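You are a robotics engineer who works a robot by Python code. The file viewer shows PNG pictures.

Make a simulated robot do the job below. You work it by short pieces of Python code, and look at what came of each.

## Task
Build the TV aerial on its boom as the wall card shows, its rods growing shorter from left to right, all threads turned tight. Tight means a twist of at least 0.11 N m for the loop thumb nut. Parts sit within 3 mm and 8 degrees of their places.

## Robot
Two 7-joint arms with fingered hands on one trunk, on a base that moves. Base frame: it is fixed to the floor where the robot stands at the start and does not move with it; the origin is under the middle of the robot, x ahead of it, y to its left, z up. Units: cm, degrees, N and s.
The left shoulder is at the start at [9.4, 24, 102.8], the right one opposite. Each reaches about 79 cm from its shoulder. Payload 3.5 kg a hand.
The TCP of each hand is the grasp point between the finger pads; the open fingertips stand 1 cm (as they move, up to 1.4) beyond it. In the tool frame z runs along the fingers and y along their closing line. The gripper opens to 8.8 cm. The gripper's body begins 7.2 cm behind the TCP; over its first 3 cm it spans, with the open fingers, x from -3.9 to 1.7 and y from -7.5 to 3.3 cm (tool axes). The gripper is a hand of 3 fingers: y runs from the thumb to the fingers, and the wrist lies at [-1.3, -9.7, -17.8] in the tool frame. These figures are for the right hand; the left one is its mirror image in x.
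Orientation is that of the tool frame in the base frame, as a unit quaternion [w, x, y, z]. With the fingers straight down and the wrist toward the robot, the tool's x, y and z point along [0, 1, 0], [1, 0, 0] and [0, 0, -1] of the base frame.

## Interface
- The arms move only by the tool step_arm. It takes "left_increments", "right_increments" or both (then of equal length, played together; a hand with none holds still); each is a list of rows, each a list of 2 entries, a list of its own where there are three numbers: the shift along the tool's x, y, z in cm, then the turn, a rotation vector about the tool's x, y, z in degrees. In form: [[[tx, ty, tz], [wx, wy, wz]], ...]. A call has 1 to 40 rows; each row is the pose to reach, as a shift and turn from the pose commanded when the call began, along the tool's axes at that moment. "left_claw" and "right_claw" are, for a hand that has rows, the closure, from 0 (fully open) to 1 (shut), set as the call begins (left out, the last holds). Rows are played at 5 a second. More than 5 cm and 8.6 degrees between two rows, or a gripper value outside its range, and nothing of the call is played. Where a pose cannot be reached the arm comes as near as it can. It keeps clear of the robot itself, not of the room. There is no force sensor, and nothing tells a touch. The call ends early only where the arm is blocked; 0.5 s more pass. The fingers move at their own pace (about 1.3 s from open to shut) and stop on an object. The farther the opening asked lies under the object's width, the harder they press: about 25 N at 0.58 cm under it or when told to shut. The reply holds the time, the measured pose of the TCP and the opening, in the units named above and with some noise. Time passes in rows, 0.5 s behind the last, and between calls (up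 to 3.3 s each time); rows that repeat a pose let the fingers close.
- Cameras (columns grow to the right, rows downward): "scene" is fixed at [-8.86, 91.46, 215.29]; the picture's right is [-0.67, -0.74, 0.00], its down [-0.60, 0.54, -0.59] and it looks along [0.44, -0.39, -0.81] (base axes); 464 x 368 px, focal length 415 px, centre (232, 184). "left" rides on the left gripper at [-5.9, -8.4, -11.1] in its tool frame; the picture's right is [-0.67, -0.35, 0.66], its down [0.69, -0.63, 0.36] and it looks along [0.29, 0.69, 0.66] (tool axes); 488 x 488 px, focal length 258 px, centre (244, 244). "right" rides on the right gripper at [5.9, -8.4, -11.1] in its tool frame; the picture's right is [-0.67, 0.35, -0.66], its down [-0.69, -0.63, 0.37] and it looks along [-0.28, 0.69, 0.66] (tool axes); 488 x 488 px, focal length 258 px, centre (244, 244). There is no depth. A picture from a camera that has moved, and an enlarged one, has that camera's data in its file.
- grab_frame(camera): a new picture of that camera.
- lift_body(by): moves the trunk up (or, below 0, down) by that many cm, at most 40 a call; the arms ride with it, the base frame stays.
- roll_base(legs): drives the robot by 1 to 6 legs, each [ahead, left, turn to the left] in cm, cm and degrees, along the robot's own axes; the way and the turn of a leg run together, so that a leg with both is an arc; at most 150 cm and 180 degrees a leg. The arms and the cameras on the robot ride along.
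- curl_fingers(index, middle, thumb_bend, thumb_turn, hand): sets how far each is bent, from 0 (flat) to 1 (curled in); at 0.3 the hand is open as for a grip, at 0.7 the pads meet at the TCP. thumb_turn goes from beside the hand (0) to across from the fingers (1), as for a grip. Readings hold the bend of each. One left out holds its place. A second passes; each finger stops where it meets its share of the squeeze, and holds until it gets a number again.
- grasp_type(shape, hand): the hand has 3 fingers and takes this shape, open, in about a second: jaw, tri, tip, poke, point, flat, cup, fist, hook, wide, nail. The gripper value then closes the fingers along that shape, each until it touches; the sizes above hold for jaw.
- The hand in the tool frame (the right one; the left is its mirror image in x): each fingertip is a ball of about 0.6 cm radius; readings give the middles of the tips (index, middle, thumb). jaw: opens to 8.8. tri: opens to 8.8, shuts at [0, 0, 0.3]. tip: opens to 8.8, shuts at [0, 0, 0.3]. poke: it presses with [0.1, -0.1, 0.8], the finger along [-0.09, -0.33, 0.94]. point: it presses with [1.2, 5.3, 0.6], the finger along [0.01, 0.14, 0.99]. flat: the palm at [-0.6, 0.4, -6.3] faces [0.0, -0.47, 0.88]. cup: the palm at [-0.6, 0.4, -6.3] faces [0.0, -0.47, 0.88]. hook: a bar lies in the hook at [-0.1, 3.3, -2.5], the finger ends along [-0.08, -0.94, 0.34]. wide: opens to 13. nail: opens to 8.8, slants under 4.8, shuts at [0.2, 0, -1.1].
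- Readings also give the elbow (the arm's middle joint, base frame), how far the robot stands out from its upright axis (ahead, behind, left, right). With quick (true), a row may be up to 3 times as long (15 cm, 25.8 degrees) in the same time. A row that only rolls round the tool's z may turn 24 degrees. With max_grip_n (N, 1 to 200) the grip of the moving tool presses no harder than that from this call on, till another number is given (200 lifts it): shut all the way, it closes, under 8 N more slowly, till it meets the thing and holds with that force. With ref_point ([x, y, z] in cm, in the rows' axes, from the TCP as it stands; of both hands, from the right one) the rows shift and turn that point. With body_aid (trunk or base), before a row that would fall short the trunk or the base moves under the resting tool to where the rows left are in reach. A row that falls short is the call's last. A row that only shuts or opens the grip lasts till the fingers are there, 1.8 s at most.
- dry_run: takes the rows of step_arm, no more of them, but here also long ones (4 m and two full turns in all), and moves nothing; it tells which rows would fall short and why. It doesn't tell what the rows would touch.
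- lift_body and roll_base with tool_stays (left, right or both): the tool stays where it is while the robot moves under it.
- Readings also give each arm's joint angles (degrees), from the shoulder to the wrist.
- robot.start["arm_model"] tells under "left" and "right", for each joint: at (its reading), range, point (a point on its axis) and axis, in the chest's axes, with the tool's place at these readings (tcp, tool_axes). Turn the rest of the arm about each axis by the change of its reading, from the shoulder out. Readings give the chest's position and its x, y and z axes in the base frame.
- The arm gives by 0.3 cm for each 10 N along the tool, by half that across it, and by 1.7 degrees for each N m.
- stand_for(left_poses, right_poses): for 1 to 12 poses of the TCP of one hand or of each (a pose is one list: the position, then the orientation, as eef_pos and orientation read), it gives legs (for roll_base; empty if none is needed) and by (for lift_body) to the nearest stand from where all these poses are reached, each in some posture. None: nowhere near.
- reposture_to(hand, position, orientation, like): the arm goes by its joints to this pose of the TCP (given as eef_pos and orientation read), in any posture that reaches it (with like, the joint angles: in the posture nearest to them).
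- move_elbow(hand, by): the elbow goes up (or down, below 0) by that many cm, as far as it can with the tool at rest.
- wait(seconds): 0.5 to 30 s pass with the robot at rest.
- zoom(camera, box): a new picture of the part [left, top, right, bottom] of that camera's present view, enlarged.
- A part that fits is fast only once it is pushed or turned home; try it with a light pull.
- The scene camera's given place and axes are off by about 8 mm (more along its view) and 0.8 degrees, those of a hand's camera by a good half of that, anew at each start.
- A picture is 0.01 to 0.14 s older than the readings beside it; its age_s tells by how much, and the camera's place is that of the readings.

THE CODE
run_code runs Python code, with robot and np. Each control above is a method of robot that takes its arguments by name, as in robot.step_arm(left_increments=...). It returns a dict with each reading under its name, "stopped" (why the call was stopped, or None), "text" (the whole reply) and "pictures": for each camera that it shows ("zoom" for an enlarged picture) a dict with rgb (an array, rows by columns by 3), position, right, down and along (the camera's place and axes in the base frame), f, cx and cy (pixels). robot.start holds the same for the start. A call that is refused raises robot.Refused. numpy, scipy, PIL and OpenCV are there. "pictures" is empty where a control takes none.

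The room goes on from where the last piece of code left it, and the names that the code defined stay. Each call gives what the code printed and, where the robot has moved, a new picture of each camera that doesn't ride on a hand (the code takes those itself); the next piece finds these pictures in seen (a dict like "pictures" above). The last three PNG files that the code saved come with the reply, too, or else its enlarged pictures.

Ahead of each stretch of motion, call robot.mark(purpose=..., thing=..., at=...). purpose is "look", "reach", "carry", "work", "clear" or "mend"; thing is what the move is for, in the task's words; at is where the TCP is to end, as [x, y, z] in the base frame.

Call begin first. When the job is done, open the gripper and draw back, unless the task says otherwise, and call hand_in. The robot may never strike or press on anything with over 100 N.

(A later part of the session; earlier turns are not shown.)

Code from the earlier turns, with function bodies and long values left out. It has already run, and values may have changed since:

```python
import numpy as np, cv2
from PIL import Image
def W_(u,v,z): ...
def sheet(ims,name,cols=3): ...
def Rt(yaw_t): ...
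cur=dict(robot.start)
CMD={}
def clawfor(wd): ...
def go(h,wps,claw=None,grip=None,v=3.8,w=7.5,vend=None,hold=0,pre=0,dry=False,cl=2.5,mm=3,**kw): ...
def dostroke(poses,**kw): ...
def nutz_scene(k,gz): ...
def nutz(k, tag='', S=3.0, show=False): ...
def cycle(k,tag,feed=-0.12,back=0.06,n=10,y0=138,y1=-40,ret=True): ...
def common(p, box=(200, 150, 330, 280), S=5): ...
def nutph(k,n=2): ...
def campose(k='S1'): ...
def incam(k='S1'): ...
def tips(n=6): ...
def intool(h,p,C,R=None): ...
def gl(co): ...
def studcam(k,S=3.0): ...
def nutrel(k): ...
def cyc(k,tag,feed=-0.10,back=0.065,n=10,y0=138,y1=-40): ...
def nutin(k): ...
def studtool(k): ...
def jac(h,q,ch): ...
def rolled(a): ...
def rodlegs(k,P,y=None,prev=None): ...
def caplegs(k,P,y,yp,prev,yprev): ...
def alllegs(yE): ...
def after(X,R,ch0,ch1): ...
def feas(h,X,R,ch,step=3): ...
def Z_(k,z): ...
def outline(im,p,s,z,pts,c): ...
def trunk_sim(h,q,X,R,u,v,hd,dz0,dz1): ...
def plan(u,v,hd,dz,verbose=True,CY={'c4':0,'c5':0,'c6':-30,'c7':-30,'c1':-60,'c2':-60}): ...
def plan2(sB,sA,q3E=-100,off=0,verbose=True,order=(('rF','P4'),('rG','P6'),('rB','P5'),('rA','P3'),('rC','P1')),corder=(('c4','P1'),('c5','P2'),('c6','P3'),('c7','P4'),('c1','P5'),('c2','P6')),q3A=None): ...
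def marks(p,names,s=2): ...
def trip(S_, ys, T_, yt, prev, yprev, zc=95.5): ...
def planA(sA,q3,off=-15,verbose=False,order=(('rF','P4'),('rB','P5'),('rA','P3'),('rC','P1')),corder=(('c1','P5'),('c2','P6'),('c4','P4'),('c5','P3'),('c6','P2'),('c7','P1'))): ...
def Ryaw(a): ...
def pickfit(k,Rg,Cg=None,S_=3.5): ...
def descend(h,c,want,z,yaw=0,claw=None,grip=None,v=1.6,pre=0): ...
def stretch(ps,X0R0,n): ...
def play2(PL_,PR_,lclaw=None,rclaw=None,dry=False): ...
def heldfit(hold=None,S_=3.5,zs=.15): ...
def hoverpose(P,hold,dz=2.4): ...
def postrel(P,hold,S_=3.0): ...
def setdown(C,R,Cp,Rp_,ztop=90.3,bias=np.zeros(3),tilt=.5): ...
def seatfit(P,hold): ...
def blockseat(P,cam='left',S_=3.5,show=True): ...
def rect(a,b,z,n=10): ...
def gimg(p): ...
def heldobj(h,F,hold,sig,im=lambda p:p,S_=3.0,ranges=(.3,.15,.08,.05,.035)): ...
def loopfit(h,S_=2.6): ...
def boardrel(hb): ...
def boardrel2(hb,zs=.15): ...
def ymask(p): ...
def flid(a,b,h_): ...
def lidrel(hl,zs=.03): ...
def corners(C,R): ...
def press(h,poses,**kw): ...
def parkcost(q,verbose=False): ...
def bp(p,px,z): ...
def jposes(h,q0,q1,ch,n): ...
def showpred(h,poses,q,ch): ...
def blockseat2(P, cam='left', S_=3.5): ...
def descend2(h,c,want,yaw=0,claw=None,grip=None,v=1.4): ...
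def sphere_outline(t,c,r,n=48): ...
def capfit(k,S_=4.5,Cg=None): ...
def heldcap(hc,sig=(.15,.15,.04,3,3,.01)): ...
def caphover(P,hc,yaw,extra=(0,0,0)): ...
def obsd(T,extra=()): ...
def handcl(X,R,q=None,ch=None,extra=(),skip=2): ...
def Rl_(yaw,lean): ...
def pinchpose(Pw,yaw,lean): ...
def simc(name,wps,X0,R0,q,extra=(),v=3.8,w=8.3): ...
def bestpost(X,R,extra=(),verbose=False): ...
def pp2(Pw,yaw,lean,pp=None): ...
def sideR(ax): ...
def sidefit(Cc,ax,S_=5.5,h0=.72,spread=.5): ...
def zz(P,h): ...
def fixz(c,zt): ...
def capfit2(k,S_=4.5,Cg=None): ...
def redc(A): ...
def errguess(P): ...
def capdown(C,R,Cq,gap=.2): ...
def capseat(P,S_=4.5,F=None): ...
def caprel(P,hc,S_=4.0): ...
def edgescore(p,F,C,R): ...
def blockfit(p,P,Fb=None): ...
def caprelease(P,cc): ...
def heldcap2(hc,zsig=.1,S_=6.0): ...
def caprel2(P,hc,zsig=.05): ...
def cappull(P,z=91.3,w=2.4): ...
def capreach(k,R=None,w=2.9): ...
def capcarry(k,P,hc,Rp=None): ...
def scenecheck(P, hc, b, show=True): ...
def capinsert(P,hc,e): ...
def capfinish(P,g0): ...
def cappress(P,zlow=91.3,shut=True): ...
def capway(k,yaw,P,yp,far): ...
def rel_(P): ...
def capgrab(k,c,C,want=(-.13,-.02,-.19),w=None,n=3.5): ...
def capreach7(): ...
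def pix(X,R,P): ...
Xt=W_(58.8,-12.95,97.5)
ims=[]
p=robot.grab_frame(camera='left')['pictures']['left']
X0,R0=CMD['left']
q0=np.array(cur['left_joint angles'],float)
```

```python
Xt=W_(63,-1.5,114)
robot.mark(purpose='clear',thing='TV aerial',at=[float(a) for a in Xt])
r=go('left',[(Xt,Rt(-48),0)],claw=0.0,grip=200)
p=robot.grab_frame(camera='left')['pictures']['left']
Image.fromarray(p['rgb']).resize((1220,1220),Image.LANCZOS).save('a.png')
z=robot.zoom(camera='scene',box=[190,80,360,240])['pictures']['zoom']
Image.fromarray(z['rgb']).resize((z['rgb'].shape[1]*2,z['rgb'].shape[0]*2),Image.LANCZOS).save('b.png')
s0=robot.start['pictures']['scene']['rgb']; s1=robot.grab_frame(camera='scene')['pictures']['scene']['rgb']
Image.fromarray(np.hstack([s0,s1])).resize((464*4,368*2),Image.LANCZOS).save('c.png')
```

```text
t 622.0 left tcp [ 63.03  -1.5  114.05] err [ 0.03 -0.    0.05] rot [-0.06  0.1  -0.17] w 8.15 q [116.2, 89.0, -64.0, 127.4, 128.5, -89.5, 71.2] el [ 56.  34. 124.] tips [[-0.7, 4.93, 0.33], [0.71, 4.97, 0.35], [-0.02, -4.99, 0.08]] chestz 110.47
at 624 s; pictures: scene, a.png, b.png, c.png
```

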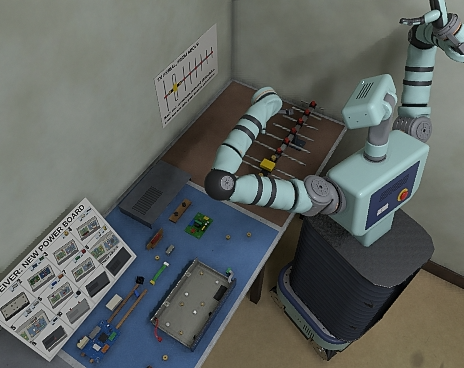

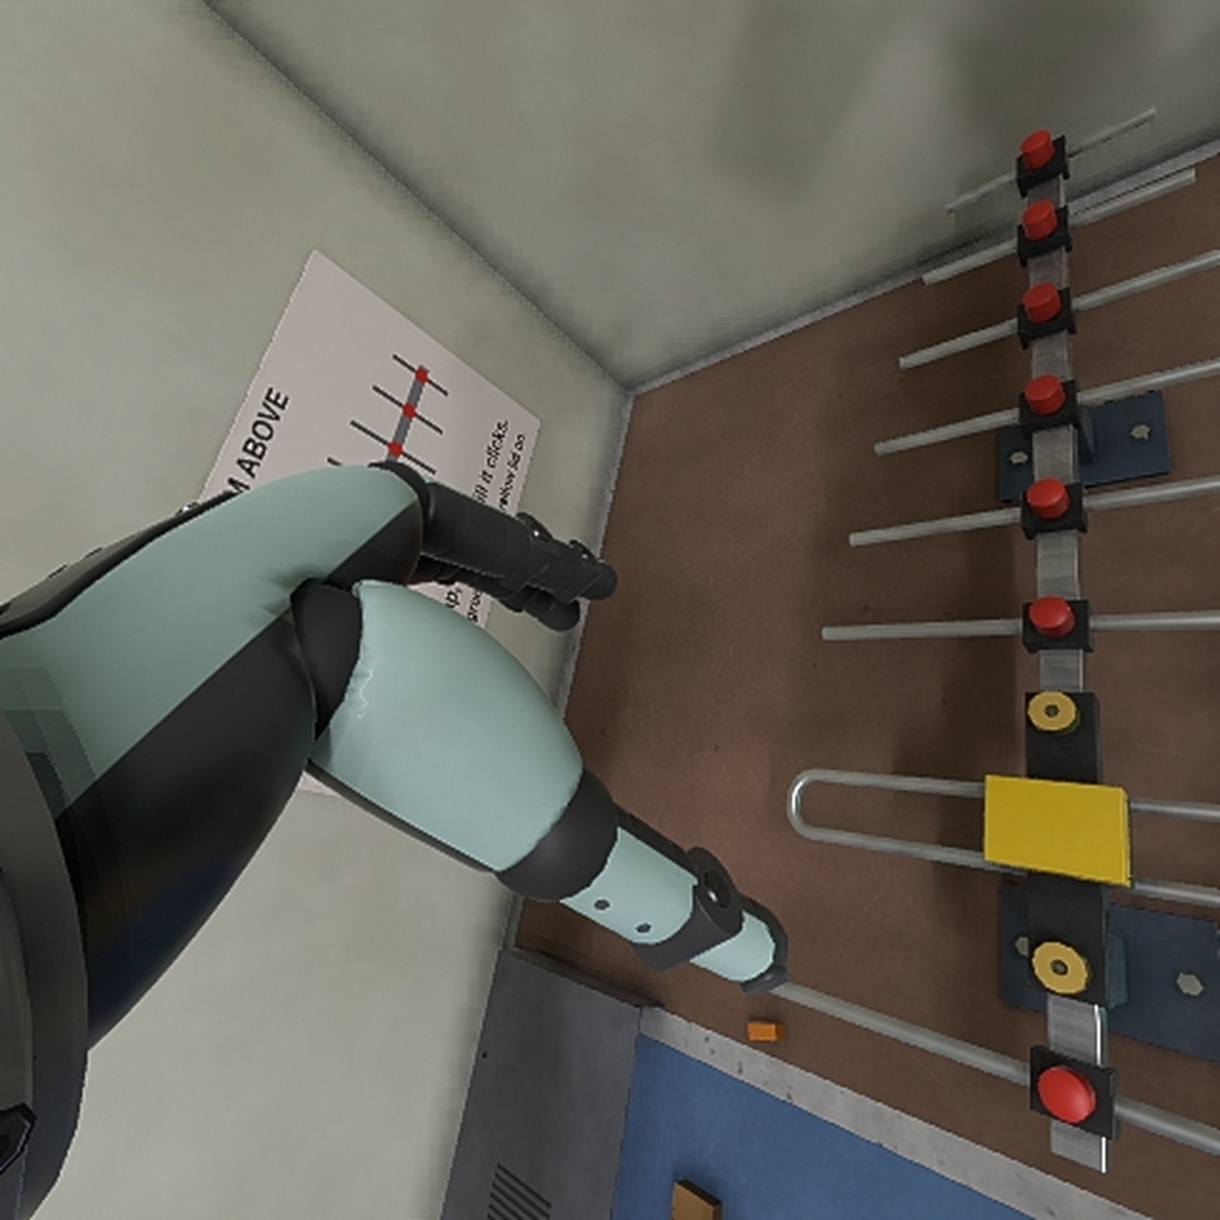

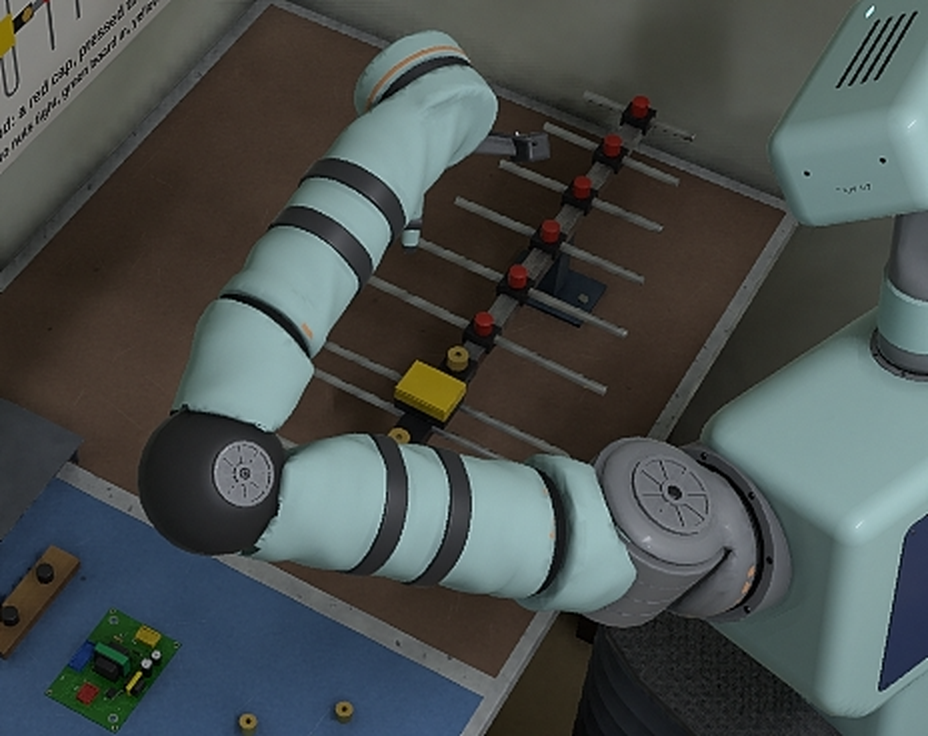

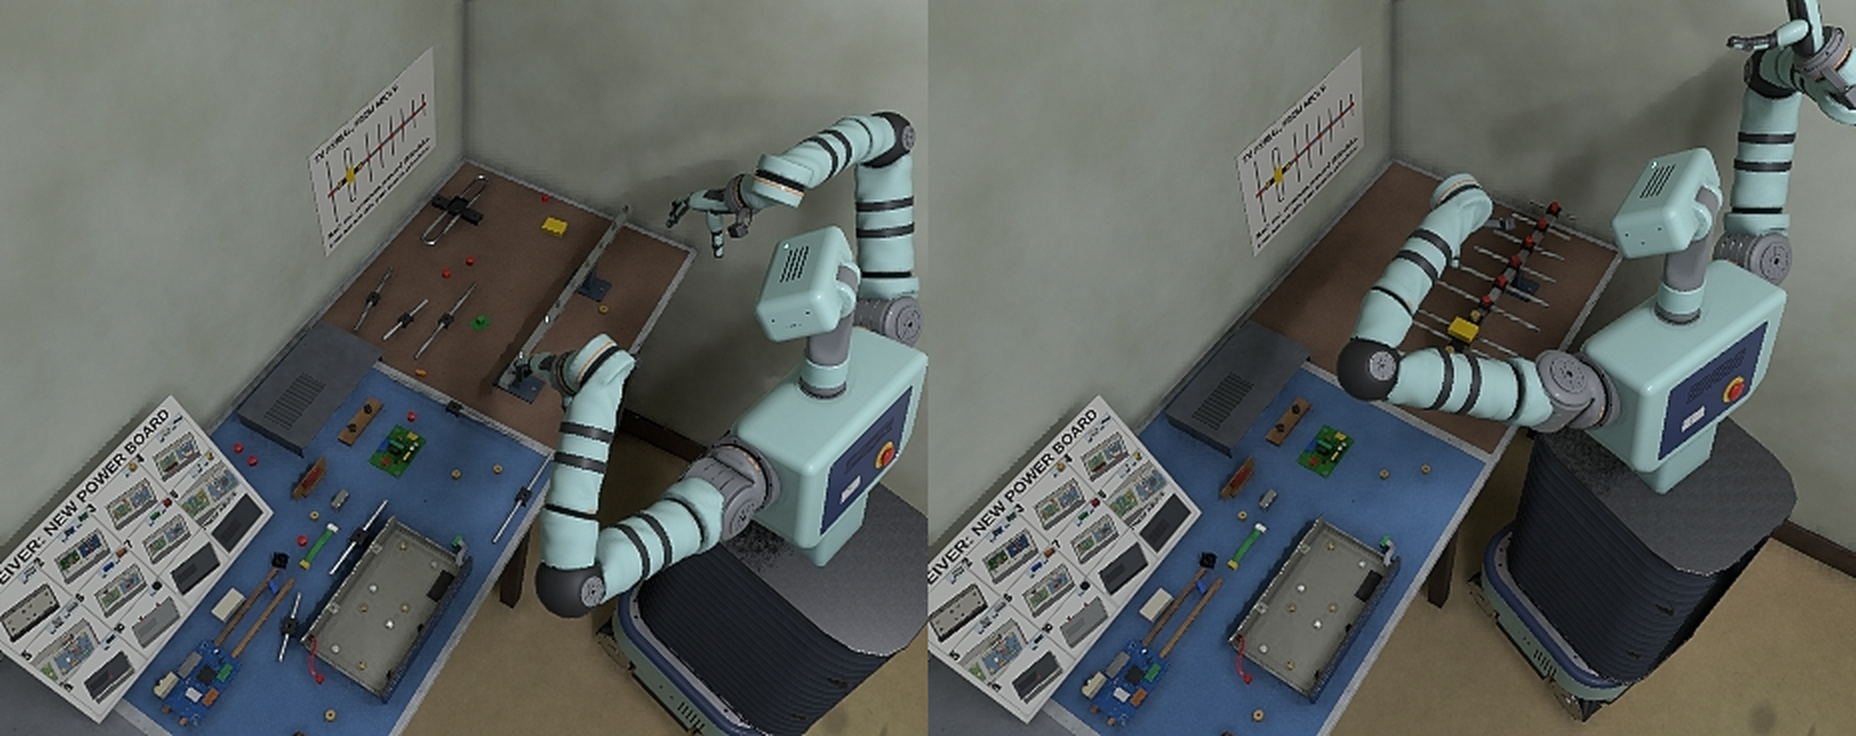

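```python
ims=[]
for box in ([380,385,480,485],[375,335,475,435],[380,280,470,370],[375,230,475,330]):
    z=robot.zoom(camera='left',box=box)['pictures']['zoom']; ims.append(np.array(Image.fromarray(z['rgb']).resize((732,732),Image.LANCZOS)))
sheet(ims,'a.png',2)
print(cur['left_gripper_width'],cur['right_gripper_width'])
```

```text
8.15 6.07
at 626 s; pictures: a.png
```

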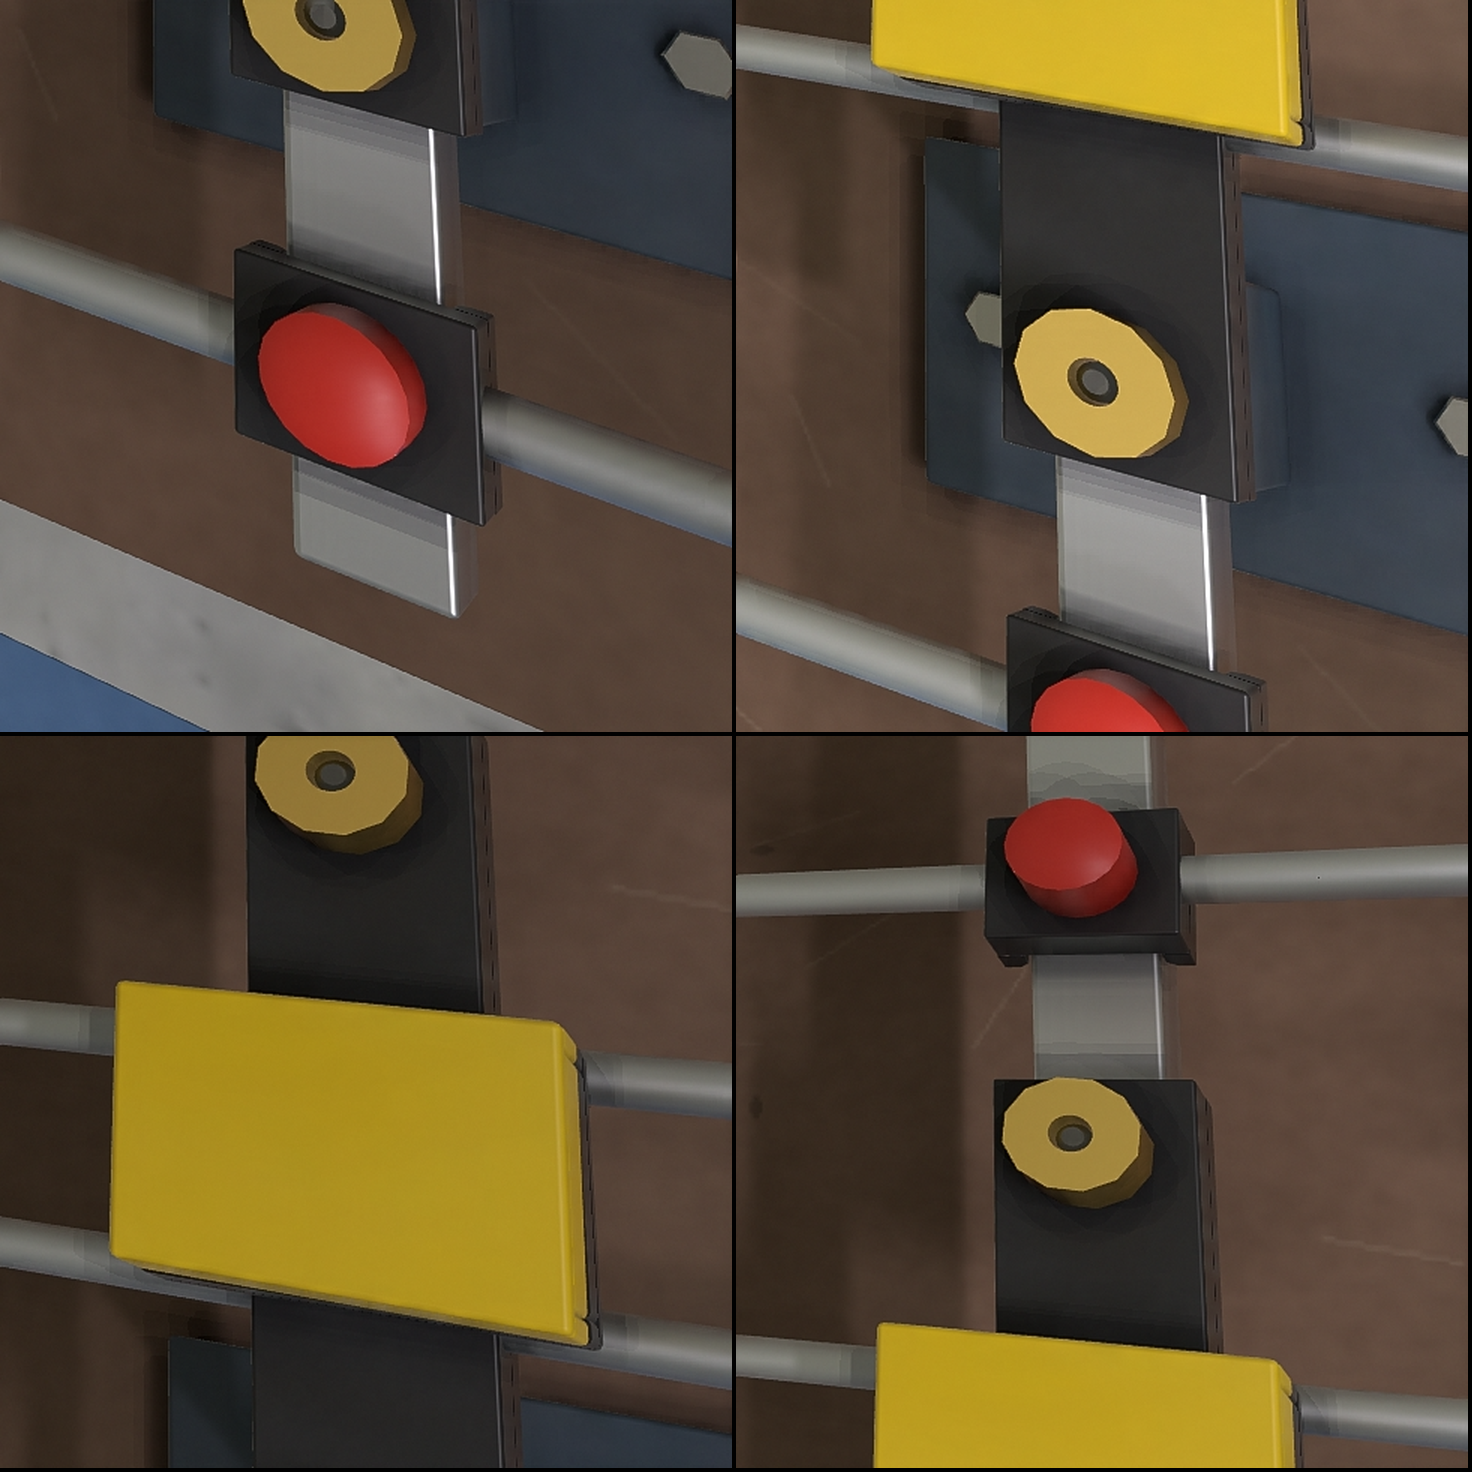

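Request:
hand_in()

```text
Handed in.
```

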